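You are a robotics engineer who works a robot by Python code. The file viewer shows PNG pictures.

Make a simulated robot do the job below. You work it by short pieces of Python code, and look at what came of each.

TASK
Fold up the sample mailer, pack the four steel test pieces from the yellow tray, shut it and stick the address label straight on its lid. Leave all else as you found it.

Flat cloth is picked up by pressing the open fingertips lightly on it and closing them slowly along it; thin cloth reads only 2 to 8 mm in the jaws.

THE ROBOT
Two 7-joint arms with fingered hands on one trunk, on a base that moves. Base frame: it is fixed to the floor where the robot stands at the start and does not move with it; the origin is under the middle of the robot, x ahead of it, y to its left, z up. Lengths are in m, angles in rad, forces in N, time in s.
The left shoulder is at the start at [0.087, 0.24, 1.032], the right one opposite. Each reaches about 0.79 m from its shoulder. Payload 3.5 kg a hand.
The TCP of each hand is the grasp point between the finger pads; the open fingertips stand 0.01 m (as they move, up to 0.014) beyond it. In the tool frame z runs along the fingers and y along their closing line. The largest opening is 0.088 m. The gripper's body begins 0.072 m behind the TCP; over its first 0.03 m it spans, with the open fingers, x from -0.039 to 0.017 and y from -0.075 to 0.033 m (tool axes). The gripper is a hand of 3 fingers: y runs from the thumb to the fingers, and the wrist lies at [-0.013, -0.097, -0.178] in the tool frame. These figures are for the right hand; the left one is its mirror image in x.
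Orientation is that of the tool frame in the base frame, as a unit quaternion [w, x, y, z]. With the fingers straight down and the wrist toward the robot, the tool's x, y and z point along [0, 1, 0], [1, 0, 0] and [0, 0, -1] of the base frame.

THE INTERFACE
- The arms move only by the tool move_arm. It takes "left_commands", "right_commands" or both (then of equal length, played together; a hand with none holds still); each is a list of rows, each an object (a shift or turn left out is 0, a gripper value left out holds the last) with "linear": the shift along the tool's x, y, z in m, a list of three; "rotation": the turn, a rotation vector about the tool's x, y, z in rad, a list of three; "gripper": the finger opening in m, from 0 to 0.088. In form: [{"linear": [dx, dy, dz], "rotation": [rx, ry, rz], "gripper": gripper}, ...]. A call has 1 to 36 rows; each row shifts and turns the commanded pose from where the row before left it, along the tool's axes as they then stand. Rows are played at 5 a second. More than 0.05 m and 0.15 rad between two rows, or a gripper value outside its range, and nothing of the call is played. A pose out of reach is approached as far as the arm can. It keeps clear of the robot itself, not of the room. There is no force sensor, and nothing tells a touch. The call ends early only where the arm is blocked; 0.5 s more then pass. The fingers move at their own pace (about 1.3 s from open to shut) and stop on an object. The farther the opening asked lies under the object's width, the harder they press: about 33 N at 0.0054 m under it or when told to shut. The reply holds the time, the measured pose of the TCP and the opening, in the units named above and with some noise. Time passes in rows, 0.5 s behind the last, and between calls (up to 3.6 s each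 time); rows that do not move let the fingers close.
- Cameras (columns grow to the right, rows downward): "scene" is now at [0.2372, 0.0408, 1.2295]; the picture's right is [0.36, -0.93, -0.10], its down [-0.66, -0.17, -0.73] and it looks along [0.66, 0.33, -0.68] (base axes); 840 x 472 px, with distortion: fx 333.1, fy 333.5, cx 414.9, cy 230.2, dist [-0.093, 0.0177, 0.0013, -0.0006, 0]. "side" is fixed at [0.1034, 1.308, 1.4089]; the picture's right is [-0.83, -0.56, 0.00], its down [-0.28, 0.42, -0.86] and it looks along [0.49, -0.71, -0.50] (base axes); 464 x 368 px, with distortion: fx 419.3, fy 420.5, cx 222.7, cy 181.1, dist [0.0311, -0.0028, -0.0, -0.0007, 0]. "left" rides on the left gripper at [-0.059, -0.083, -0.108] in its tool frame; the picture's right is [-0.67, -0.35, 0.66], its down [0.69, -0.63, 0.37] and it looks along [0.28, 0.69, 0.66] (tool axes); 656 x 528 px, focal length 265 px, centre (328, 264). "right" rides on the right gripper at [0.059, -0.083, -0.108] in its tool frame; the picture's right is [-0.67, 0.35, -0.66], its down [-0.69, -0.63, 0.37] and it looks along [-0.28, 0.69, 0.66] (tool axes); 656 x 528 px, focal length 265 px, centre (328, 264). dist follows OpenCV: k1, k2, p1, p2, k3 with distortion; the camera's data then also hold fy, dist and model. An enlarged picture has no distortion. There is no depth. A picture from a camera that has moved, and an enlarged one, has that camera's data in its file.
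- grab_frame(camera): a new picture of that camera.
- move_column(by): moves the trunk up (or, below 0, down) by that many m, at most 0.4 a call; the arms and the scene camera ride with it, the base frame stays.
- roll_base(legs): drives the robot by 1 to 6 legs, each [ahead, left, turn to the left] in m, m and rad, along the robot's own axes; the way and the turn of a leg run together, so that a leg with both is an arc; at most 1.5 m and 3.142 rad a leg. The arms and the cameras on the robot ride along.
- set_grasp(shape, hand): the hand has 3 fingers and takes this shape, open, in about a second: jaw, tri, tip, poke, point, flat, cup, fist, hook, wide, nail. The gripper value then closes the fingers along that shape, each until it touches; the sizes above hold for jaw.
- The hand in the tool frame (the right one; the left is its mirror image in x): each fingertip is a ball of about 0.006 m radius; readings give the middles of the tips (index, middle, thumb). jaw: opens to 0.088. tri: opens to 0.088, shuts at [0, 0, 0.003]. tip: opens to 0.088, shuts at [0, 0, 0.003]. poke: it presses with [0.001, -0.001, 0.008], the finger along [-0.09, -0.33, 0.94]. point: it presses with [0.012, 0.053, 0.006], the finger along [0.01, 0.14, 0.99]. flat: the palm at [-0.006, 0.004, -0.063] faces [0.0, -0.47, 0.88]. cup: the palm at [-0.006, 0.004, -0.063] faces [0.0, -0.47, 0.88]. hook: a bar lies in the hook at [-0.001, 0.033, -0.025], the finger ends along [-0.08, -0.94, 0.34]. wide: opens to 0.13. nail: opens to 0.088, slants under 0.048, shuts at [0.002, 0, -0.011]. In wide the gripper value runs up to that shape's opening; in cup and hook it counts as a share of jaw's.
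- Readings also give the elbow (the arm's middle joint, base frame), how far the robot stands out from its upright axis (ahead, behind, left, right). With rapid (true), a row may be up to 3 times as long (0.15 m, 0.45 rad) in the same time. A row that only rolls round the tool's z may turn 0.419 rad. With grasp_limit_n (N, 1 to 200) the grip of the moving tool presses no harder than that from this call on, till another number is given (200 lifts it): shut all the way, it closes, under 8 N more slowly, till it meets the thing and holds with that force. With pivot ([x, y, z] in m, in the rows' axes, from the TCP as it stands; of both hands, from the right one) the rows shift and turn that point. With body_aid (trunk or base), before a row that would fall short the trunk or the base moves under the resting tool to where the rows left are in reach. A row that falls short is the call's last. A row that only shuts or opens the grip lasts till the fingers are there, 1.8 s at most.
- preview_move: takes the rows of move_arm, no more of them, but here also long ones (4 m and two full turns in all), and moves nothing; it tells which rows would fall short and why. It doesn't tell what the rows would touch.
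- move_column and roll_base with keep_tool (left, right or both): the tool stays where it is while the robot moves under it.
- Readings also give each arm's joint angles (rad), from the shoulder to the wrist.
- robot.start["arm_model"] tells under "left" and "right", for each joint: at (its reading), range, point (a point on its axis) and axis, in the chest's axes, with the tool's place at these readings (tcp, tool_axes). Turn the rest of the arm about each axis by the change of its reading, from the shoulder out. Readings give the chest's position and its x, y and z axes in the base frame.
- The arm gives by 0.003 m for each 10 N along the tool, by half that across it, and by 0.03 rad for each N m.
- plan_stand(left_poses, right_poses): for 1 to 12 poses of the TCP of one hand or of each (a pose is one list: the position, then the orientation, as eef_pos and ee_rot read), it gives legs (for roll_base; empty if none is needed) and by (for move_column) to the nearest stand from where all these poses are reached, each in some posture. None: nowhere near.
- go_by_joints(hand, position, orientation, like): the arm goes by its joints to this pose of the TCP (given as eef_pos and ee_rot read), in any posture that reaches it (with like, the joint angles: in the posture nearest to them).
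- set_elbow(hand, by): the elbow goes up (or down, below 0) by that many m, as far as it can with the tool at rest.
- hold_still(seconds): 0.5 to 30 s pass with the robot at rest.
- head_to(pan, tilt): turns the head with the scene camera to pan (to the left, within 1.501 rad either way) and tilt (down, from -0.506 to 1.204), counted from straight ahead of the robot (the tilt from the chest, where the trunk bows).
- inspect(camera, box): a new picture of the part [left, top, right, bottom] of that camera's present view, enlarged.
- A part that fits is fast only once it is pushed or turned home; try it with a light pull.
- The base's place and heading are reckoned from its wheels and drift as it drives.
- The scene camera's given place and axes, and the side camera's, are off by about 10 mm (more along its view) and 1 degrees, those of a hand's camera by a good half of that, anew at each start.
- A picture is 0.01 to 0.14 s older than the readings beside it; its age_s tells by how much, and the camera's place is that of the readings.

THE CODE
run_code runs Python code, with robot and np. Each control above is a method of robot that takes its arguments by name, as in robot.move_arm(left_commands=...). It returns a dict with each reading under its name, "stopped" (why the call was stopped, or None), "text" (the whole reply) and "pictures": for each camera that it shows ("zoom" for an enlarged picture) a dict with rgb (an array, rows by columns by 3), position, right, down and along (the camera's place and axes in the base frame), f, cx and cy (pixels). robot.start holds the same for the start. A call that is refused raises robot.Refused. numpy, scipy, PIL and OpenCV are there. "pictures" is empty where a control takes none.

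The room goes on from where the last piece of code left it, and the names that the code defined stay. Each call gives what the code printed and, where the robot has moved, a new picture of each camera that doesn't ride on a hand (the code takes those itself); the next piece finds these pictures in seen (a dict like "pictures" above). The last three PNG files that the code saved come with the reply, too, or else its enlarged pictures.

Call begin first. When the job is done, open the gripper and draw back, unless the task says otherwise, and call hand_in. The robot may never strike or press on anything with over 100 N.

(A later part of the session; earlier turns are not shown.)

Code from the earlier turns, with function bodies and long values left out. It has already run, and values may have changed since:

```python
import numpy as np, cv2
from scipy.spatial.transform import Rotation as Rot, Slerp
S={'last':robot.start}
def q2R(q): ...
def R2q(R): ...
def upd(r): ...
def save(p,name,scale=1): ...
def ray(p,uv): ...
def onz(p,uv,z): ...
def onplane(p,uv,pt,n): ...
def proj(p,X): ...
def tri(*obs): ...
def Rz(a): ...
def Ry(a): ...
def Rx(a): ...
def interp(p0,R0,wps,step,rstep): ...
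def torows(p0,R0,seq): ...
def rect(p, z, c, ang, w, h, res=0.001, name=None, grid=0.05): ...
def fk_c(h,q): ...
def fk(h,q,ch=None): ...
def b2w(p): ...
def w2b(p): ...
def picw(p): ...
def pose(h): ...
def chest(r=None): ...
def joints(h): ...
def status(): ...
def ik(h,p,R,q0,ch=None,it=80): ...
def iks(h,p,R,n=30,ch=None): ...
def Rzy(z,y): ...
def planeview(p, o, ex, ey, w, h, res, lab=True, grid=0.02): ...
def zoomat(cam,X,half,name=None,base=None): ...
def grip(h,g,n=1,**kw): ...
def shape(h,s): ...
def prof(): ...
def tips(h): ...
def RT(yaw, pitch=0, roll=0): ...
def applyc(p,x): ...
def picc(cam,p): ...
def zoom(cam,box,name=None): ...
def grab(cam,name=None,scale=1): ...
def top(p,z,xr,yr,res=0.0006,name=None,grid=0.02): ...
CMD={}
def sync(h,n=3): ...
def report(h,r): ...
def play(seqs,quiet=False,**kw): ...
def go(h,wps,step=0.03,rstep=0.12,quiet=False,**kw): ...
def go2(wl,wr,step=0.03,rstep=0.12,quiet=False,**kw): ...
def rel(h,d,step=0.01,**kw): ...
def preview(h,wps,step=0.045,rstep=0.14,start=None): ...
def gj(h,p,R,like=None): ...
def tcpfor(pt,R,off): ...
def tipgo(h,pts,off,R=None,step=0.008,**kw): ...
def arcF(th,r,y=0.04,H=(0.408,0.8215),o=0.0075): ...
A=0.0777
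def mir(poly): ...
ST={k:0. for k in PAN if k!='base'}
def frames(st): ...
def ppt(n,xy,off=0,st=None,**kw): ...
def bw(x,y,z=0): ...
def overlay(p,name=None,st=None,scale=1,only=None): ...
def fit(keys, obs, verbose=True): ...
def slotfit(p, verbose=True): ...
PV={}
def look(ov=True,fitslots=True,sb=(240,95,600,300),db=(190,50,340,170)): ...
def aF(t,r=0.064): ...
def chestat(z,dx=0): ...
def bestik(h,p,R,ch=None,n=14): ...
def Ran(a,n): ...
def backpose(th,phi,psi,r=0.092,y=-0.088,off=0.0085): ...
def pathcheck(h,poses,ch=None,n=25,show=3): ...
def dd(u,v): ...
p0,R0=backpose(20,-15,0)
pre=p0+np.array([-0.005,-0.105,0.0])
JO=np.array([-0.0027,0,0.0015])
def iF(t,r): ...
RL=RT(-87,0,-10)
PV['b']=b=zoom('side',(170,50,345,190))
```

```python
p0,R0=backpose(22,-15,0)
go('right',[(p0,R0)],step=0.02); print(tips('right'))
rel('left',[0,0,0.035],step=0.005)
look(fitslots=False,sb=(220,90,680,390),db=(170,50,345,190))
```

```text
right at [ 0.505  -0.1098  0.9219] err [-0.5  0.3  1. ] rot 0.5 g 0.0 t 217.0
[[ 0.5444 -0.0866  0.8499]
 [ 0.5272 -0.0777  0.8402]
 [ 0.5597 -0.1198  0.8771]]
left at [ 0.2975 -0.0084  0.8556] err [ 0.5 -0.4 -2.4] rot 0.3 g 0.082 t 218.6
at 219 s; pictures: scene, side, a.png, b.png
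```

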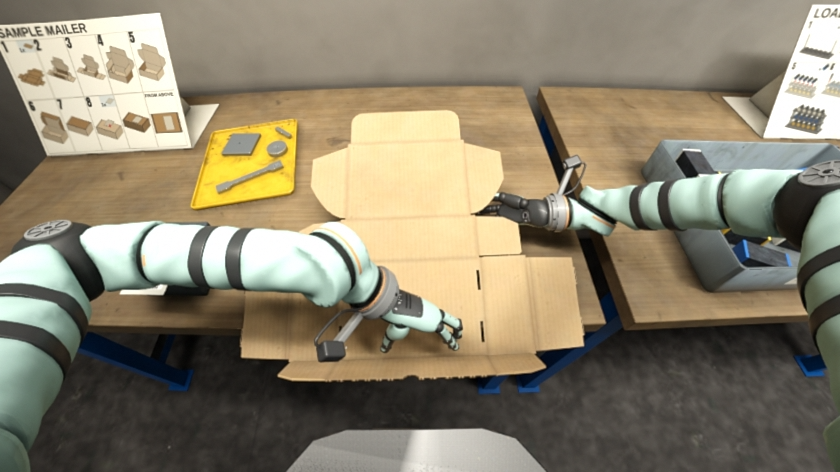

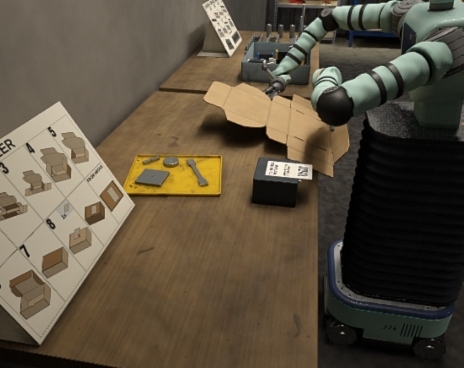

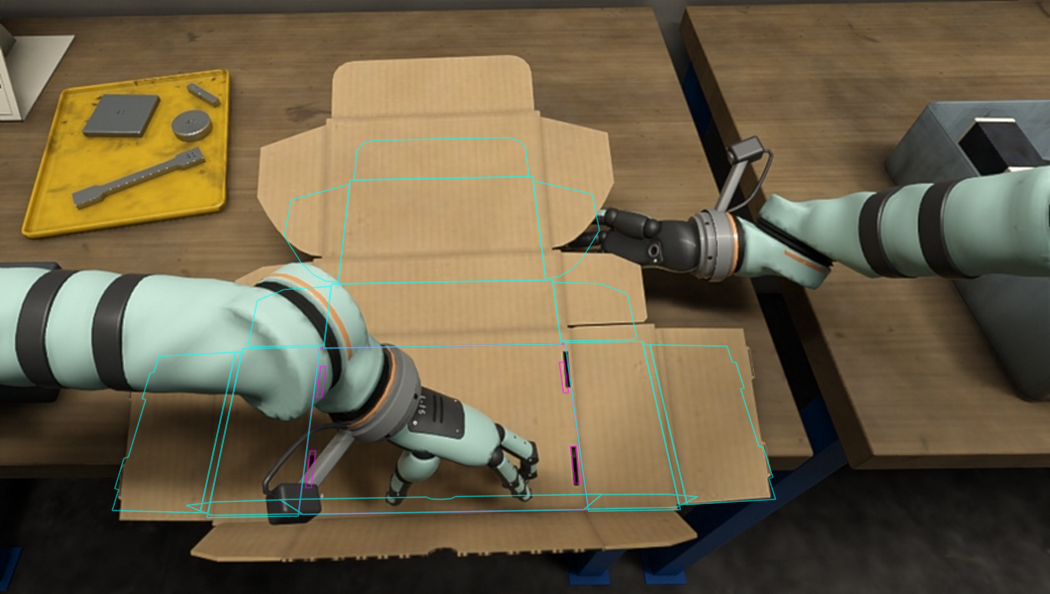

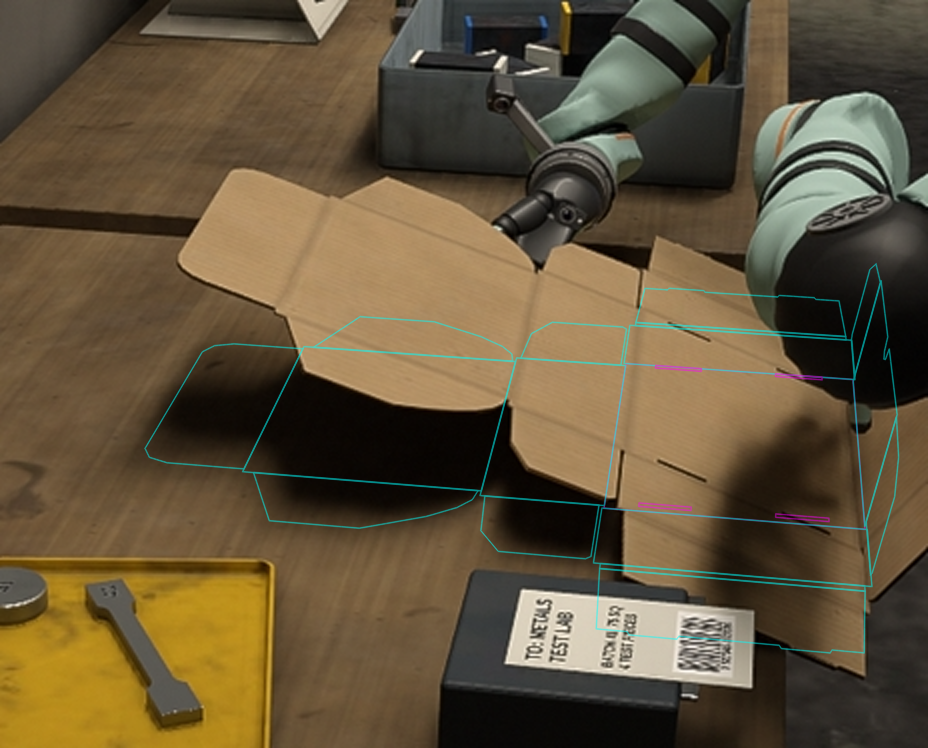

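```python
RL=RT(-87,0,6)
go('left',[((0.33,-0.02,0.875),RL),((0.388,-0.025,0.875),RL)],step=0.02)
go('left',[((0.39,-0.025,0.827),RL)],step=0.005); print(tips('left')); report('right',S['last'])
ST.update(back=30,front=74)
look(sb=(220,90,680,390),db=(170,50,345,190))
```

```text
left at [ 0.3878 -0.0276  0.8741] err [-0.2 -2.6 -0.9] rot 0.1 g 0.0819 t 220.3
left at [ 0.3898 -0.0249  0.8297] err [-0.2  0.1  2.7] rot 1.1 g 0.0828 t 222.7
[[ 0.3892 -0.0752  0.8278]
 [ 0.4031 -0.0753  0.8281]
 [ 0.3867  0.0254  0.8283]]
right at [ 0.505  -0.1109  0.9221] err [-0.6 -0.8  1.2] rot 0.4 g 0.0 t 222.7
slots 4 [0.3602 0.0091] 1.64
at 223 s; pictures: scene, side, a.png, b.png
```

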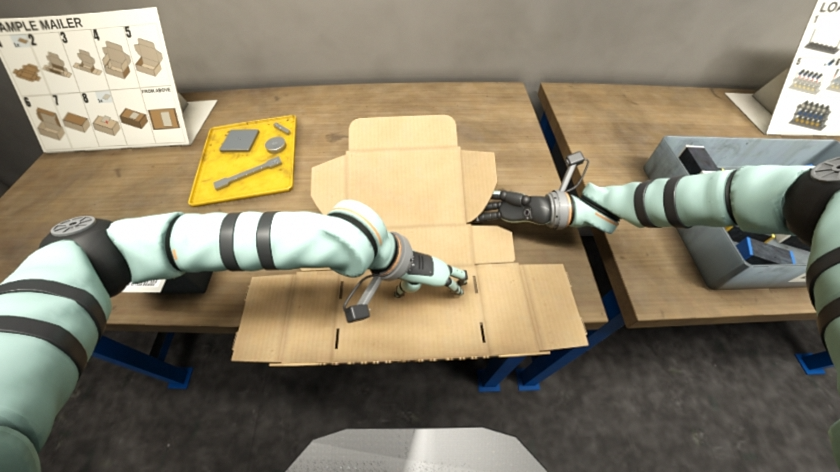

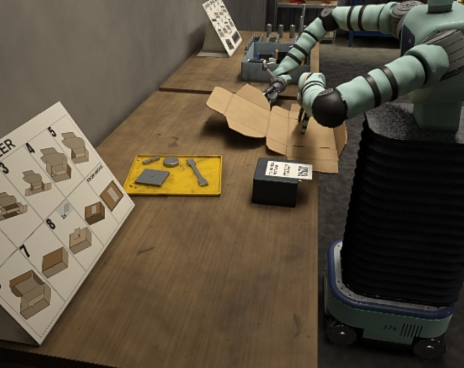

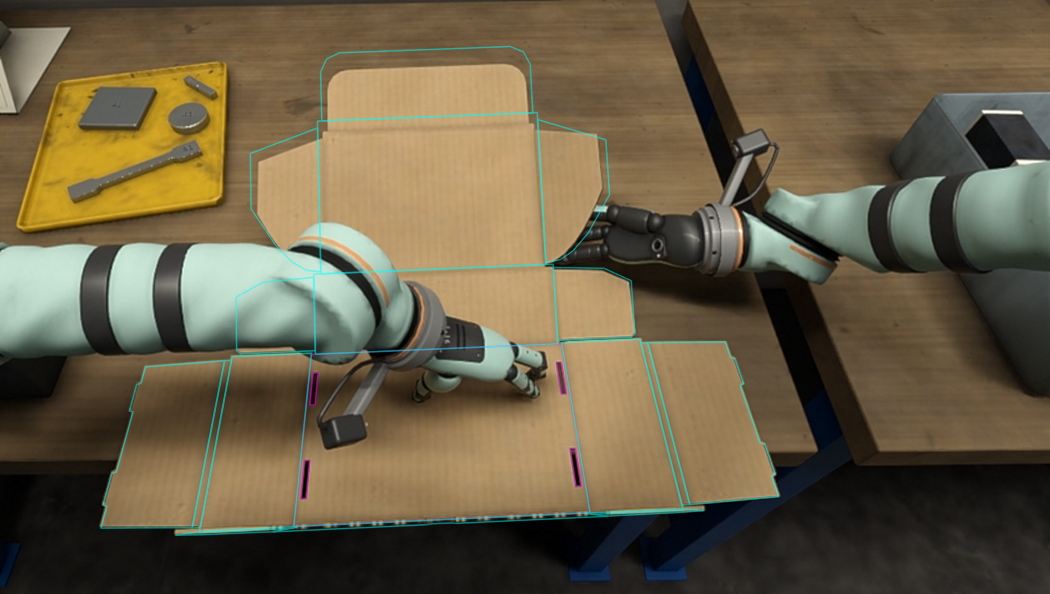

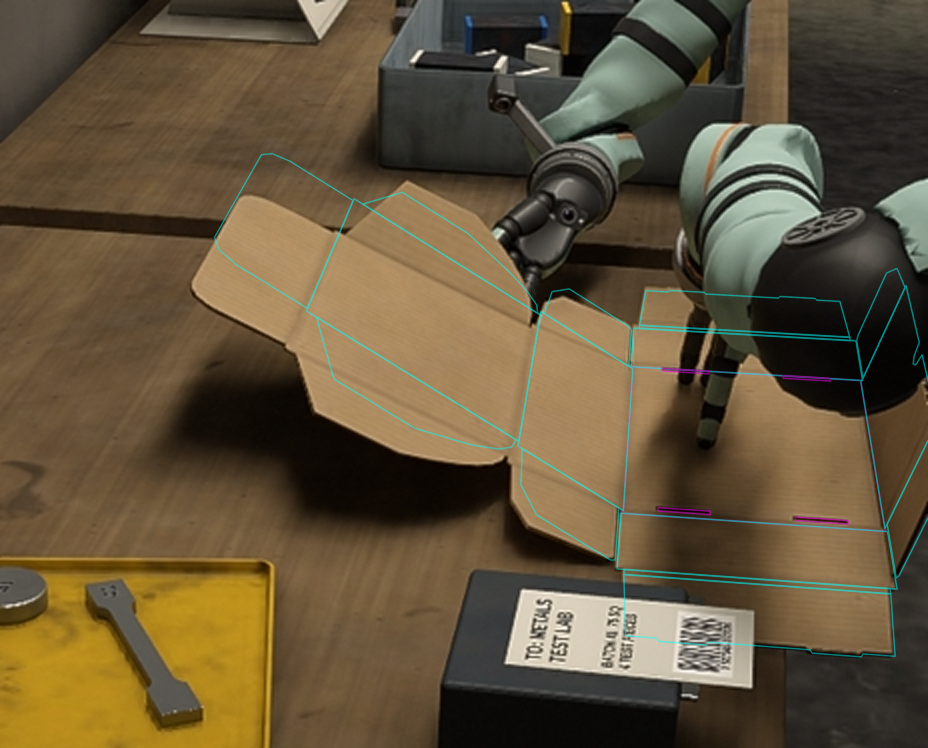

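```python
rel('left',[0,0,-0.002])
def bp(t,**kw): return backpose(t,np.interp(t,[22,45,70,90,135],[-15,-3,8,13,13]),np.interp(t,[22,45,135],[0,10,10]),**kw)
path=[bp(t,y=-0.08) for t in range(25,86,6)]
q=joints('right')
for p,R in path:
    q,ok=ik('right',p,R,q); print(ok,q.round(2),fk('right',q)[2][5:].round(3).ravel())
print(preview('right',path))
go('right',path,step=0.01,rstep=0.08); print(tips('left'))
ST.update(back=85)
look(sb=(200,40,680,390),db=(200,20,370,170))
```

```text
left at [ 0.3899 -0.0255  0.8292] err [-0.1 -0.5  4.2] rot 1.3 g 0.0815 t 223.4
True [ 1.43  0.92 -2.01  1.35 -2.16 -1.27  0.57] [ 0.5   -0.3    0.909  0.499 -0.245  0.904]
True [ 1.42  0.91 -1.99  1.31 -2.18 -1.36  0.53] [ 0.506 -0.303  0.908  0.502 -0.248  0.905]
True [ 1.41  0.9  -1.97  1.27 -2.21 -1.45  0.5 ] [ 0.513 -0.305  0.91   0.506 -0.25   0.908]
True [ 1.41  0.9  -1.96  1.24 -2.24 -1.52  0.47] [ 0.521 -0.306  0.915  0.51  -0.252  0.912]
True [ 1.41  0.9  -1.95  1.24 -2.26 -1.56  0.4 ] [ 0.522 -0.306  0.917  0.509 -0.253  0.915]
True [ 1.41  0.91 -1.93  1.25 -2.28 -1.58  0.32] [ 0.521 -0.307  0.918  0.506 -0.254  0.916]
True [ 1.4   0.92 -1.92  1.26 -2.31 -1.61  0.24] [ 0.52  -0.306  0.92   0.504 -0.254  0.917]
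True [ 1.4   0.93 -1.91  1.27 -2.34 -1.62  0.16] [ 0.52  -0.306  0.922  0.501 -0.254  0.92 ]
True [ 1.41  0.94 -1.91  1.3  -2.38 -1.61  0.07] [ 0.517 -0.305  0.927  0.497 -0.254  0.923]
True [ 1.42  0.96 -1.91  1.35 -2.43 -1.58 -0.04] [ 0.512 -0.304  0.932  0.491 -0.254  0.927]
True [ 1.43  0.99 -1.91  1.39 -2.48 -1.53 -0.14] [ 0.506 -0.304  0.938  0.485 -0.253  0.93 ]
every row is in reach
right at [ 0.4023 -0.129   0.9289] err [0.1 0.5 1. ] rot 0.1 g 0.0 t 229.1
[[ 0.3889 -0.0756  0.8283]
 [ 0.4017 -0.0746  0.8282]
 [ 0.3872  0.0211  0.8281]]
slots 4 [0.3567 0.0097] 2.99
at 231 s; pictures: scene, side, a.png, b.png
```

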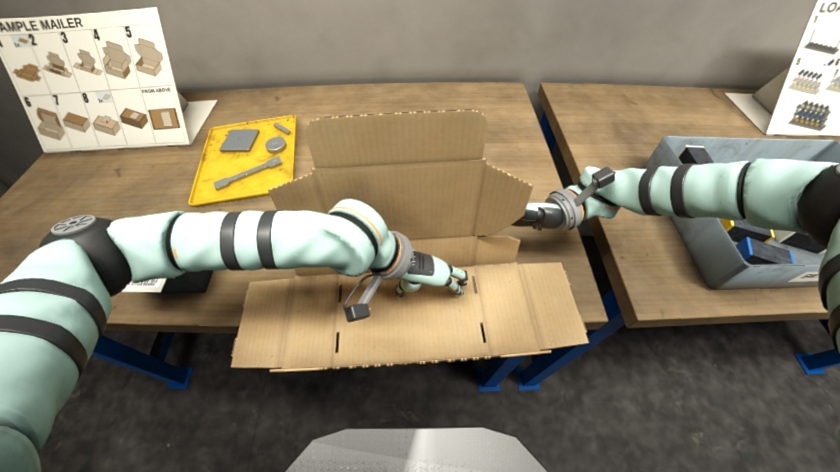

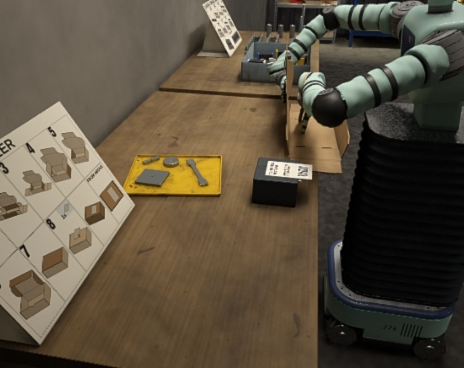

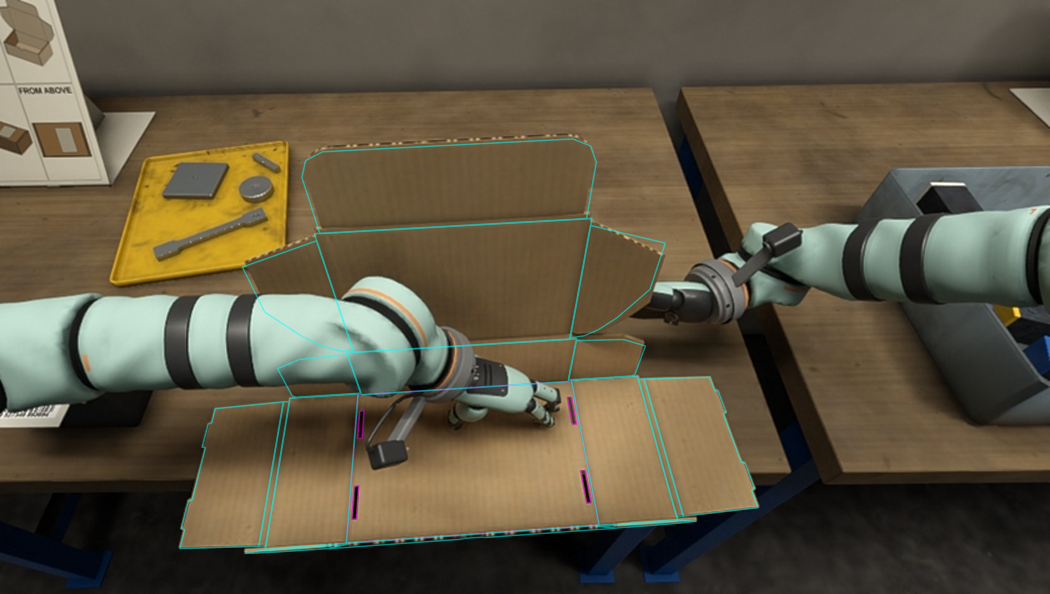

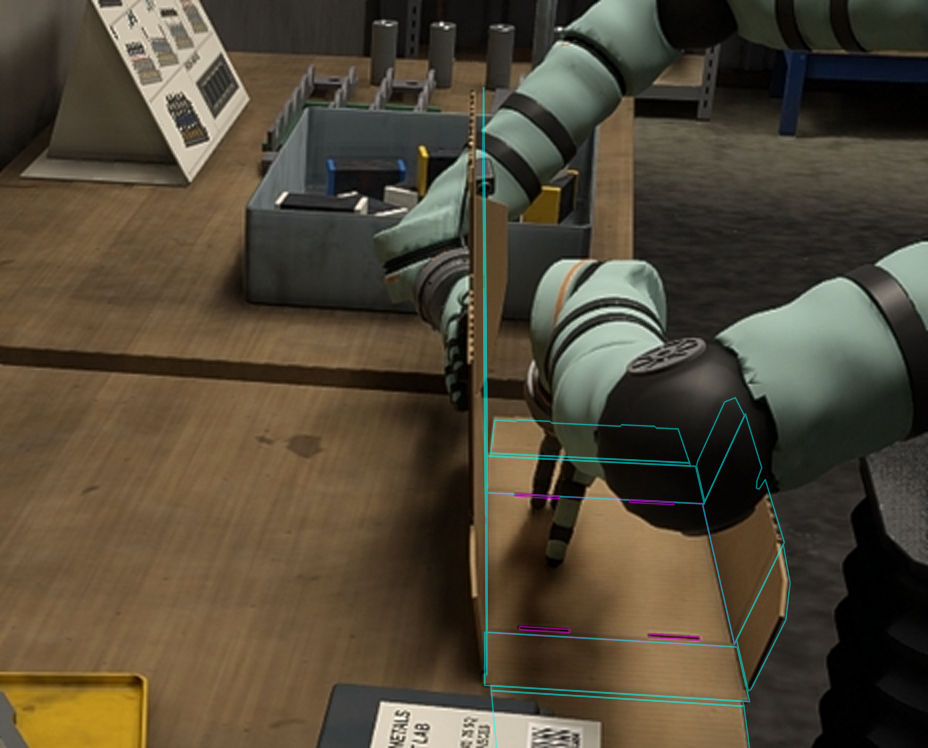

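```python
go('right',[bp(t,y=-0.08) for t in (78,72,68)],step=0.01,rstep=0.08)
RL=RT(-95.5,0,6)
go('left',[((0.39,-0.025,0.8275),None),((0.426,-0.005,0.8285),RL)],step=0.006,rstep=0.03); print(tips('left'))
a=zoom('scene',(200,130,680,400)); slotfit(a)
p0,R0=CMD['right']; ST0=dict(ST); ST.update(x=0.437,y=0.008,yaw=0); p1,R1=bp(68,y=-0.08)
print(p0,p1,preview('right',[(p1,R1)]),preview('left',[((0.508,-0.005,0.8295),RL)]))
n=12
play({'left':[(CMD['left'][0]+(np.array([0.508,-0.005,0.8295])-CMD['left'][0])*i/n,RL,None) for i in range(1,n+1)],
      'right':[(p0+(p1-p0)*i/n,R0@Rot.from_rotvec(Rot.from_matrix(R0.T@R1).as_rotvec()*i/n).as_matrix(),None) for i in range(1,n+1)]})
ST.update(back=68)
look(sb=(200,40,680,390),db=(180,20,350,170))
```

```text
right at [ 0.4298 -0.1201  0.936 ] err [-0.1  1.5  0.2] rot 0.3 g 0.0 t 234.7
left at [ 0.4239 -0.0063  0.8308] err [-2.1 -1.3  2.3] rot 0.7 g 0.0766 t 237.2
[[ 0.4136 -0.0522  0.8283]
 [ 0.4291 -0.0579  0.8292]
 [ 0.4299  0.0397  0.8308]]
slots 4 [0.3585 0.0106] 2.58
[ 0.4298 -0.1217  0.9358] [ 0.5032 -0.127   0.9358] every row is in reach every row is in reach
left at [ 0.5071 -0.007   0.8308] err [-0.9 -2.   1.3] rot 0.6 g 0.0855 t 242.4
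right at [ 0.5033 -0.1286  0.9354] err [ 0.2 -1.6 -0.4] rot 0.4 g 0.0 t 242.4
slots 4 [0.4408 0.0135] -1.29
at 242 s; pictures: scene, side, a.png, b.png
```

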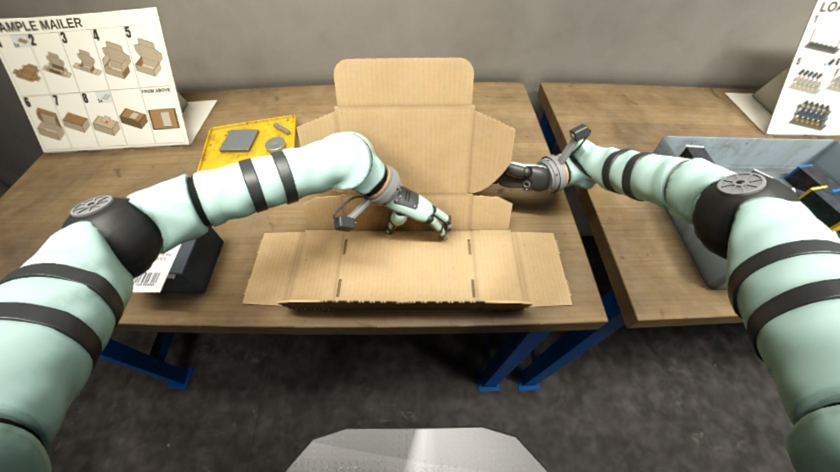

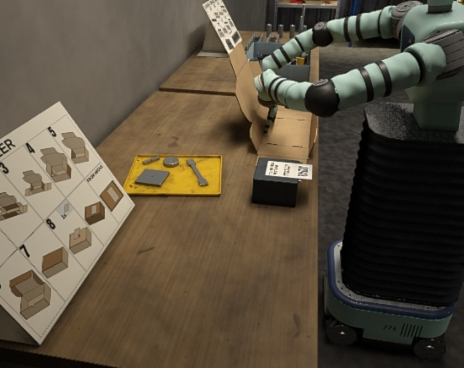

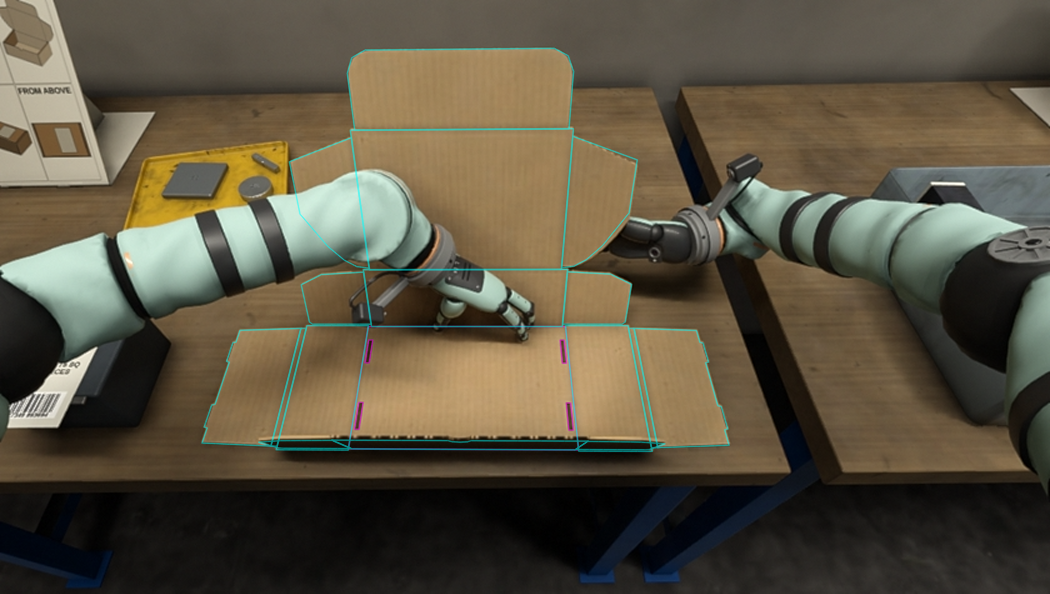

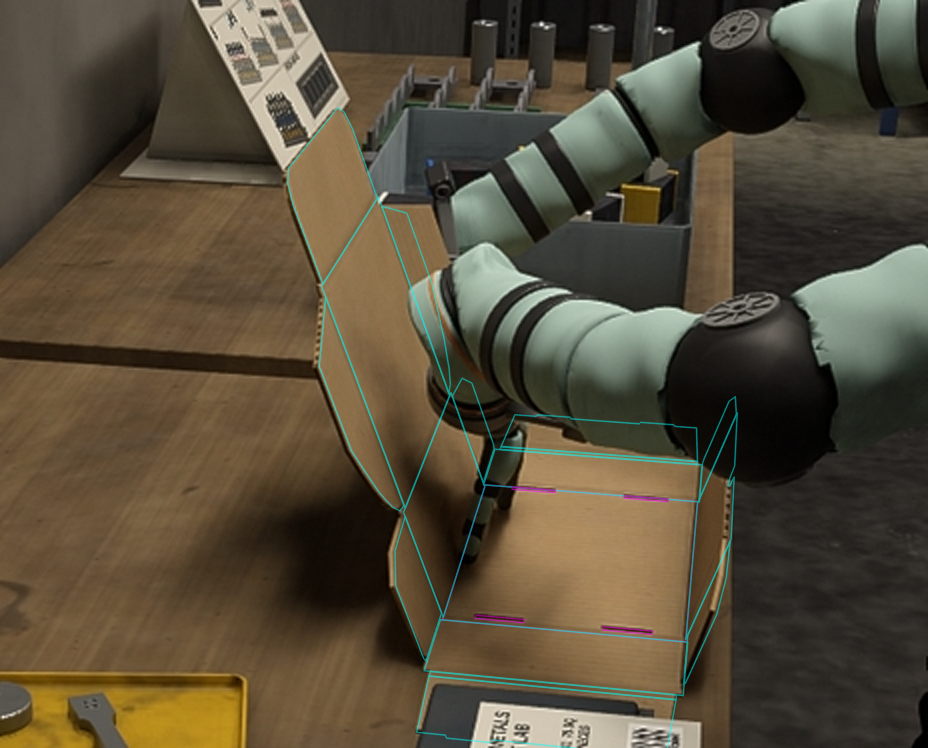

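```python
MID=np.array([-0.0086,0.0865,-0.0128])
def bp2(th,roll,phi,psi,r=0.06,y=-0.075,off=0.0075):
    _,R=backpose(roll,phi,psi); P=ppt('back',(A+r,y),-off,back=th); return tcpfor(P,R,MID),R
go('right',[bp(t,y=-0.08) for t in (60,52,45,40)],step=0.01,rstep=0.08)
b=zoom('side',(180,20,350,170)); ST['back']=40; overlay(b,'c.png',scale=2)
RL=RT(-87+ST['yaw'],0,8)
go('left',[(CMD['left'][0]+[-0.01,0,0.015],None),(bw(-0.054,-0.04,0.845),RL)],step=0.02)
go('left',[(bw(-0.054,-0.04,0.8245),RL)],step=0.005); print(tips('left'))
look(sb=(200,40,680,390),db=(180,20,350,170))
def sched(t): return dict(roll=min(t,106),phi=np.interp(t,[40,70,90,145],[-5,8,13,13]),psi=np.interp(t,[40,70,145],[10,16,22]),r=np.interp(t,[40,75],[0.08,0.061]))
path=[bp2(t,**sched(t)) for t in range(45,146,5)]
q=joints('right')
for p,R in path[::3]+path[-1:]:
    q,ok=ik('right',p,R,q); print(ok,q.round(2),fk('right',q)[2][5:].round(3).ravel())
print(preview('right',path))
```

```text
right at [ 0.5491 -0.1113  0.9333] err [-0.1 -1.9 -0.2] rot 0.2 g 0.0 t 244.4
left at [ 0.3852 -0.0261  0.8437] err [-0.7 -0.8 -1.3] rot 0.3 g 0.0853 t 246.3
left at [ 0.3848 -0.0259  0.8285] err [-1.1 -0.6  4. ] rot 1.2 g 0.0791 t 247.8
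[[ 0.3823 -0.0748  0.8264]
 [ 0.3966 -0.0752  0.8288]
 [ 0.3838  0.025   0.8271]]
slots 3 [0.4397 0.0143] -0.38
True [ 1.35  0.66 -1.85  0.69 -2.18 -1.84  0.78] [ 0.589 -0.304  0.917  0.579 -0.25   0.914]
True [ 1.37  0.68 -1.84  0.73 -2.24 -1.9   0.57] [ 0.589 -0.302  0.923  0.573 -0.25   0.918]
True [ 1.4   0.72 -1.87  0.84 -2.35 -1.84  0.31] [ 0.584 -0.298  0.934  0.564 -0.247  0.924]
True [ 1.47  0.82 -1.91  1.04 -2.5  -1.64 -0.01] [ 0.568 -0.294  0.952  0.548 -0.245  0.936]
True [ 1.52  0.95 -1.94  1.32 -2.67 -1.3  -0.37] [ 0.531 -0.292  0.966  0.516 -0.244  0.945]
True [ 1.53  0.99 -1.96  1.43 -2.72 -1.2  -0.43] [ 0.513 -0.291  0.967  0.499 -0.242  0.944]
True [ 1.53  1.01 -1.98  1.5  -2.75 -1.13 -0.46] [ 0.498 -0.289  0.963  0.484 -0.241  0.94 ]
True [ 1.53  1.02 -1.99  1.53 -2.77 -1.08 -0.48] [ 0.489 -0.287  0.959  0.475 -0.24   0.935]
every row is in reach
at 248 s; pictures: scene, side, c.png, a.png, b.png
```

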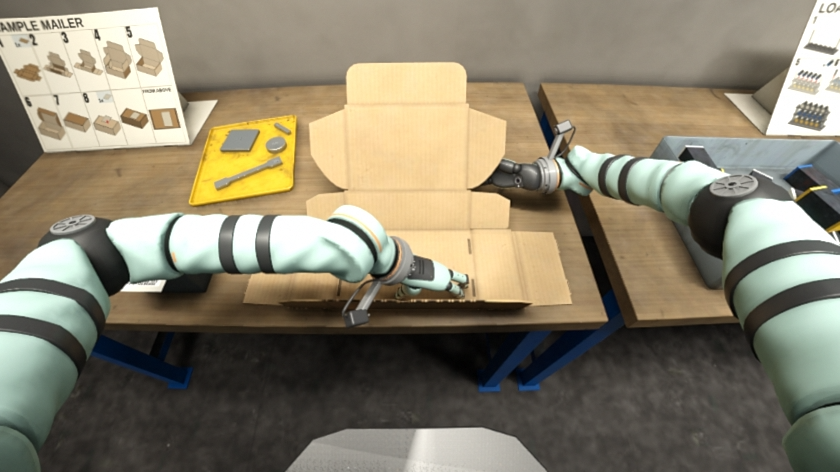

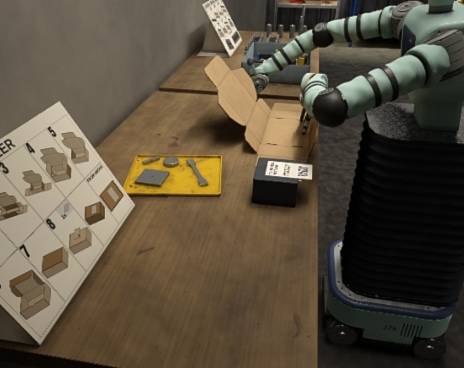

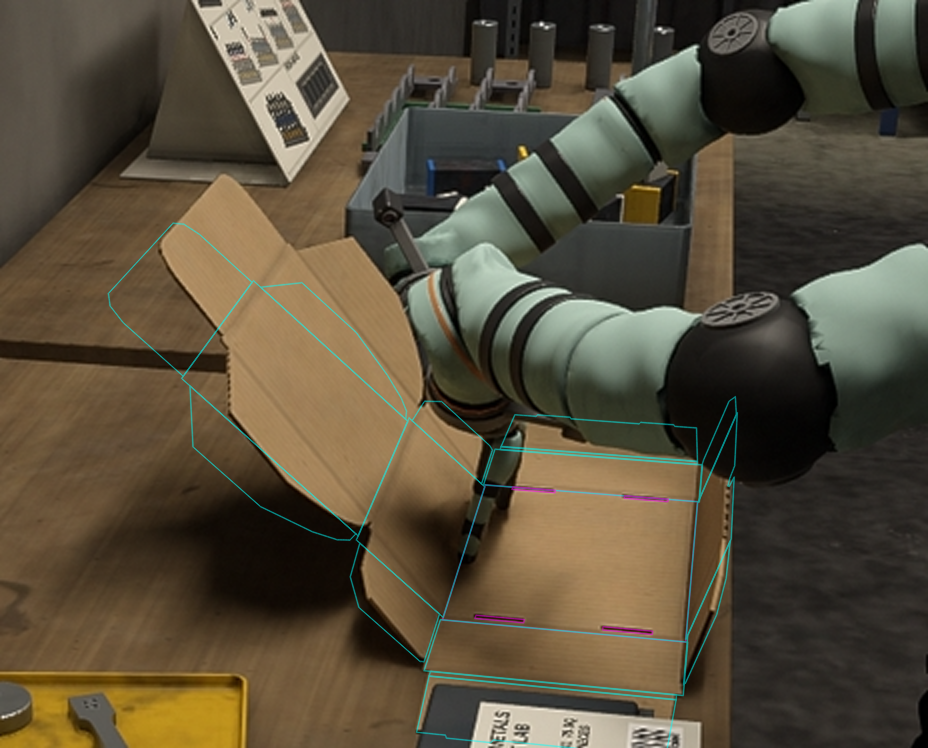

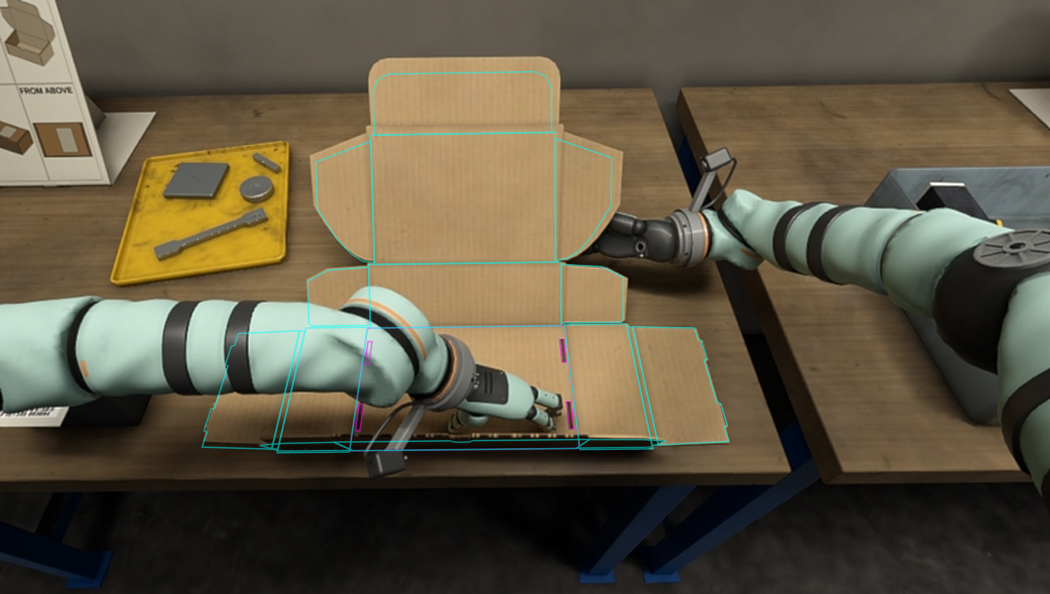

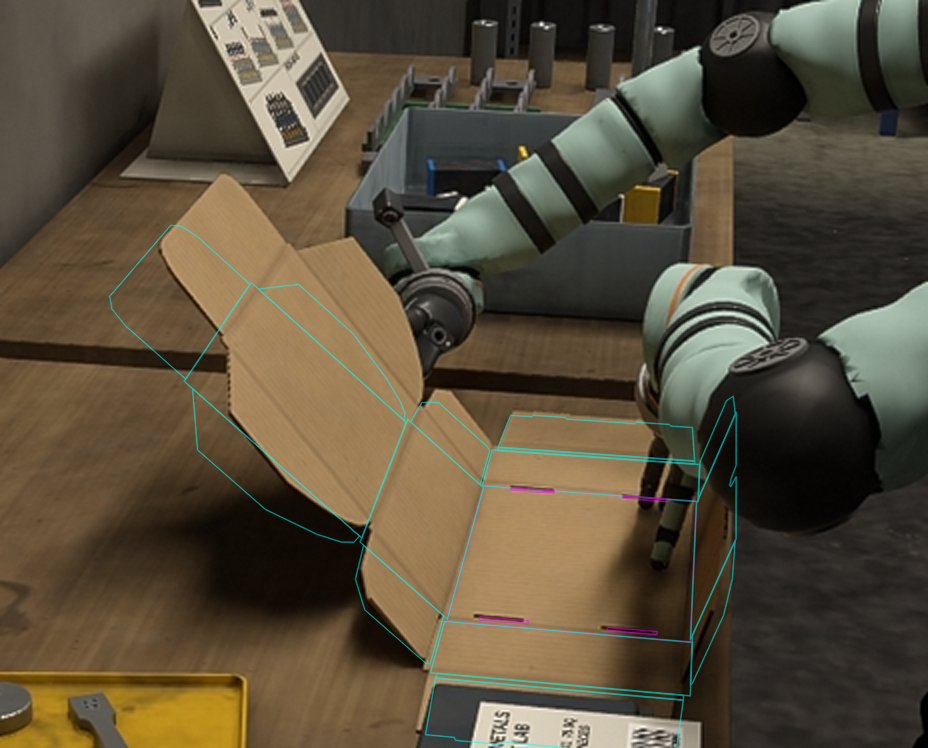

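```python
ST.update(x=0.4408,y=0.0135,yaw=-1.29)
go('right',[bp2(t,**sched(t)) for t in range(45,121,5)],step=0.01,rstep=0.08); print(tips('right')); report('left',S['last'])
ST.update(back=120,lid=-8)
look(fitslots=False,sb=(200,40,680,390),db=(200,20,370,170))
```

```text
right at [ 0.4291 -0.1207  0.8936] err [0.  0.7 1.1] rot 0.6 g 0.0 t 254.5
[[ 0.4928 -0.0638  0.901 ]
 [ 0.4987 -0.062   0.8808]
 [ 0.4783 -0.0924  0.9337]]
left at [ 0.3858 -0.0267  0.8303] err [-0.1 -1.4  5.8] rot 1.1 g 0.0776 t 254.5
at 256 s; pictures: scene, side, a.png, b.png
```

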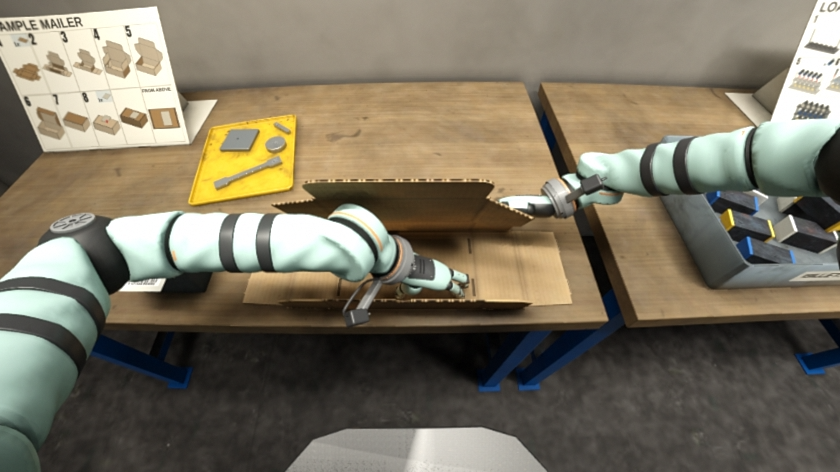

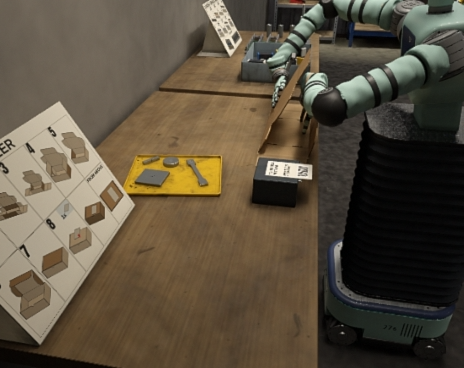

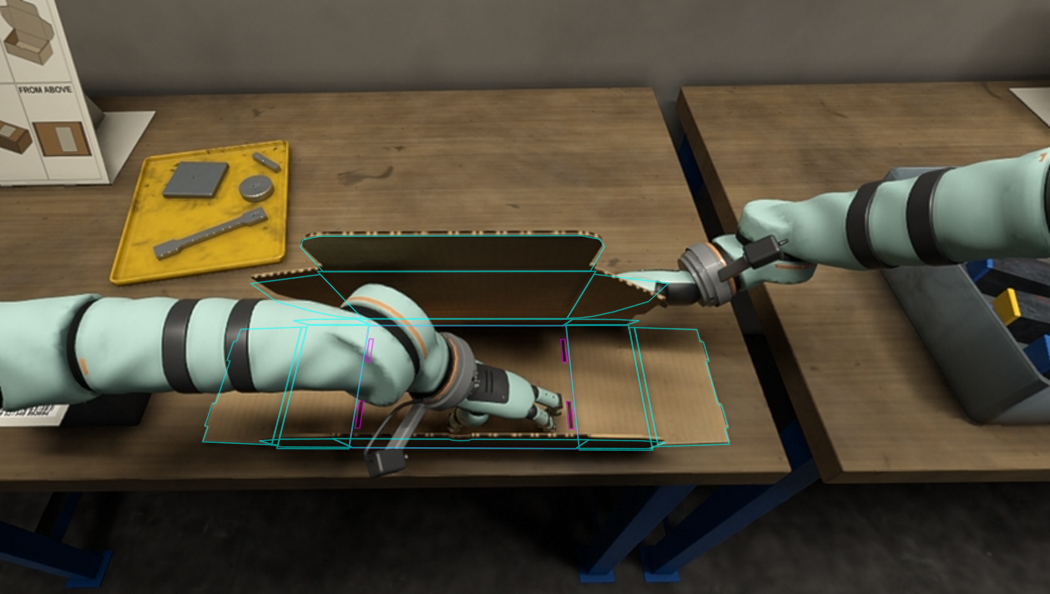

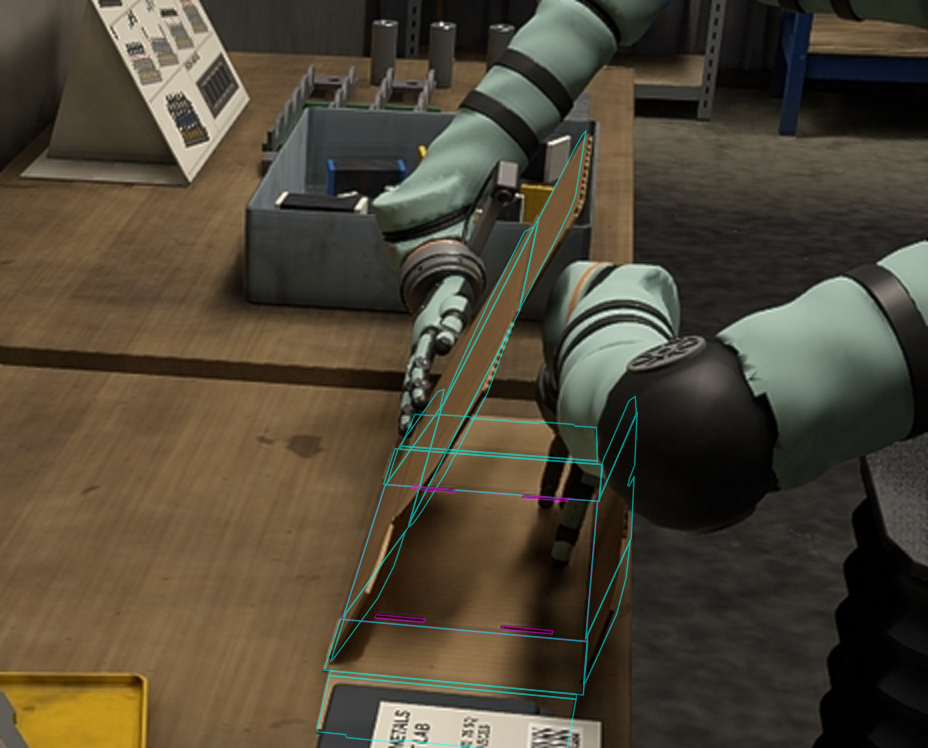

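```python
go('right',[bp2(t,**sched(t)) for t in range(124,137,4)],step=0.01,rstep=0.08); report('left',S['last'])
go('right',[bp2(t,**sched(t)) for t in range(140,149,4)],step=0.01,rstep=0.08); report('left',S['last']); print(tips('right'))
ST.update(back=140,lid=-30)
b=zoom('side',(200,20,370,170)); overlay(b,'c.png',scale=2)
go('right',[bp2(t,**sched(t)) for t in range(140,69,-10)],step=0.015,rstep=0.1)
ST.update(back=95,lid=0)
look(fitslots=False,sb=(200,40,680,390),db=(200,20,370,170))
```

```text
right at [ 0.4174 -0.12    0.8864] err [3.4 0.4 1.5] rot 1.3 g 0.0803 t 259.3
left at [ 0.3855 -0.0269  0.8301] err [-0.4 -1.6  5.6] rot 1.0 g 0.0774 t 259.3
right at [ 0.4074 -0.1186  0.8803] err [2.7 1.2 3.7] rot 1.3 g 0.0803 t 260.8
left at [ 0.3855 -0.0267  0.8303] err [-0.4 -1.4  5.8] rot 1.1 g 0.0772 t 260.8
[[ 0.4707 -0.0634  0.8869]
 [ 0.4812 -0.0602  0.8694]
 [ 0.4579 -0.0897  0.9207]]
right at [ 0.4954 -0.1199  0.923 ] err [ 0.4  0.  -0.7] rot 0.0 g 0.0001 t 265.9
at 267 s; pictures: scene, side, c.png, a.png, b.png
```

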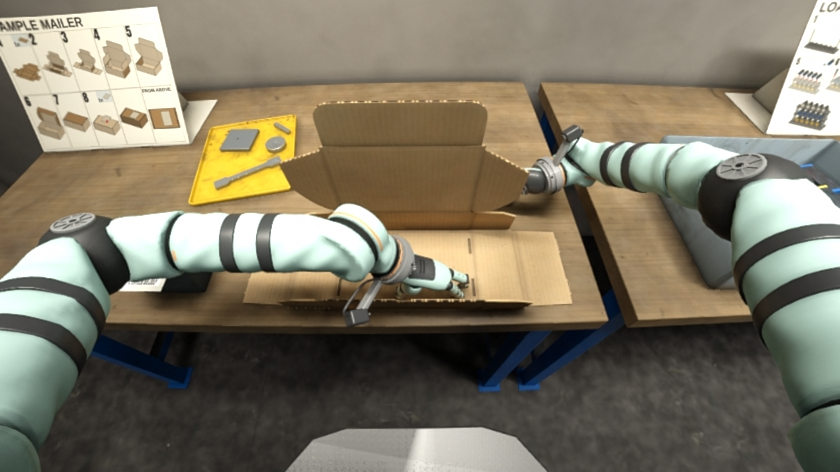

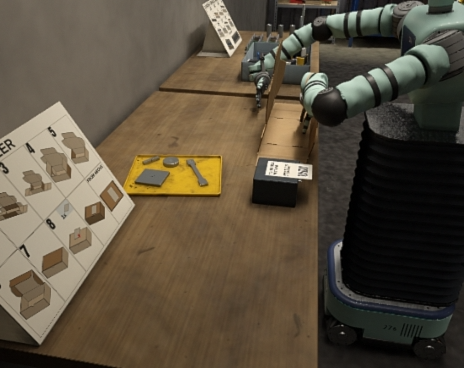

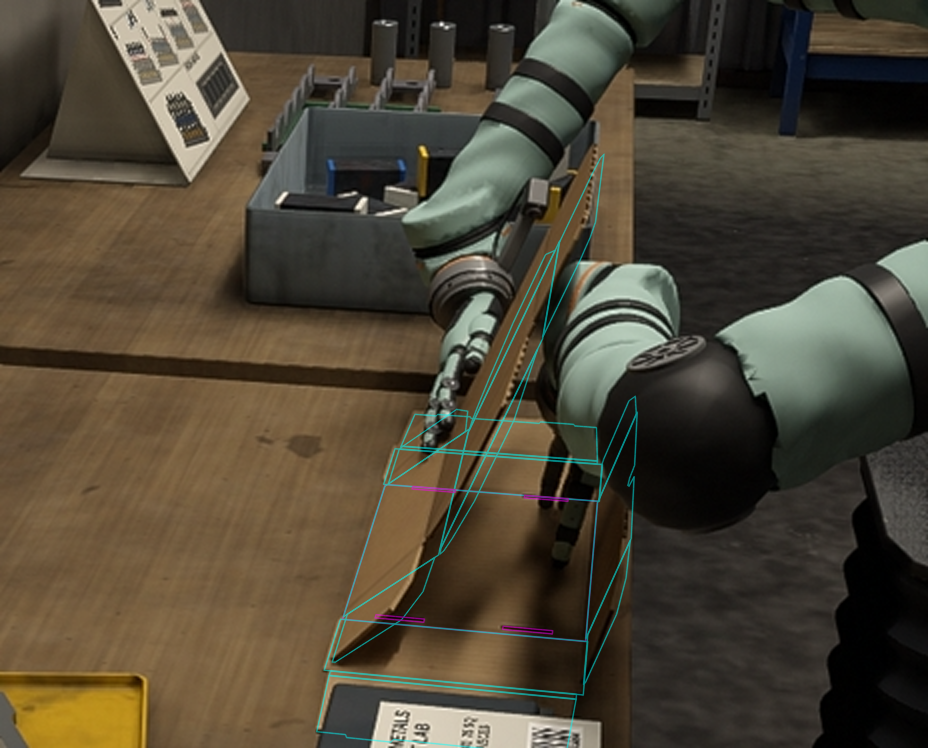

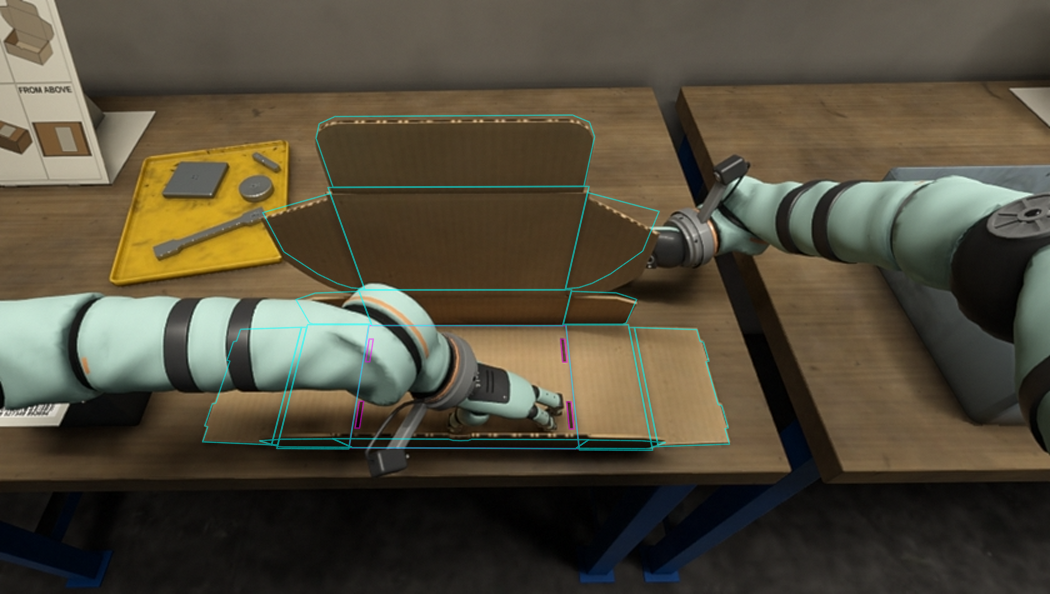

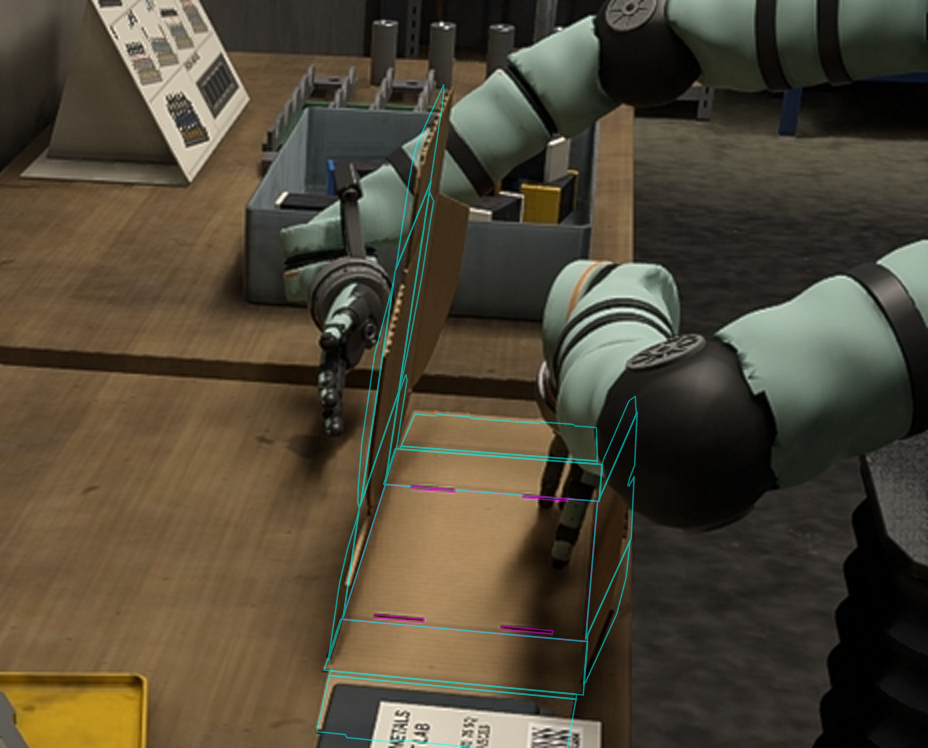

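```python
RL=RT(-87+ST['yaw'],0,0)
go('left',[(CMD['left'][0]+[0.003,0,0.018],None),(bw(-0.002,-0.04,0.845),RL)],step=0.012)
go('left',[(bw(-0.002,-0.04,0.8255),RL)],step=0.005); print(tips('left'))
def sched2(t): return dict(roll=min(t,76),phi=12,psi=20,r=0.061)
path=[bp2(t,**sched2(t)) for t in range(75,127,5)]
print(preview('right',path))
go('right',path,step=0.01,rstep=0.08); report('left',S['last'])
ST.update(back=118,lid=-40)
b=zoom('side',(200,20,370,170)); overlay(b,'c.png',scale=2)
go('right',[bp2(t,**sched2(t)) for t in range(115,64,-10)],step=0.015,rstep=0.1)
ST.update(back=97,lid=-20)
look(fitslots=True,sb=(200,40,680,390),db=(200,20,370,170))
```

```text
left at [ 0.4376 -0.0261  0.8414] err [-0.3  0.3 -3.6] rot 0.4 g 0.0849 t 271.2
left at [ 0.4381 -0.0274  0.8293] err [ 0.2 -1.   3.8] rot 1.3 g 0.0838 t 272.3
[[ 0.4339 -0.0778  0.829 ]
 [ 0.4488 -0.077   0.8281]
 [ 0.4355  0.0222  0.8274]]
every row is in reach
right at [ 0.441  -0.122   0.9199] err [ 2.4 -1.3  0.5] rot 1.0 g 0.0001 t 275.1
left at [ 0.438  -0.0268  0.8295] err [ 0.1 -0.4  4. ] rot 1.2 g 0.0786 t 275.1
right at [ 0.5115 -0.1223  0.9247] err [ 2.4  0.  -0.9] rot 0.2 g 0.0001 t 278.5
slots 4 [0.4411 0.0136] -1.16
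at 280 s; pictures: scene, side, c.png, a.png, b.png
```

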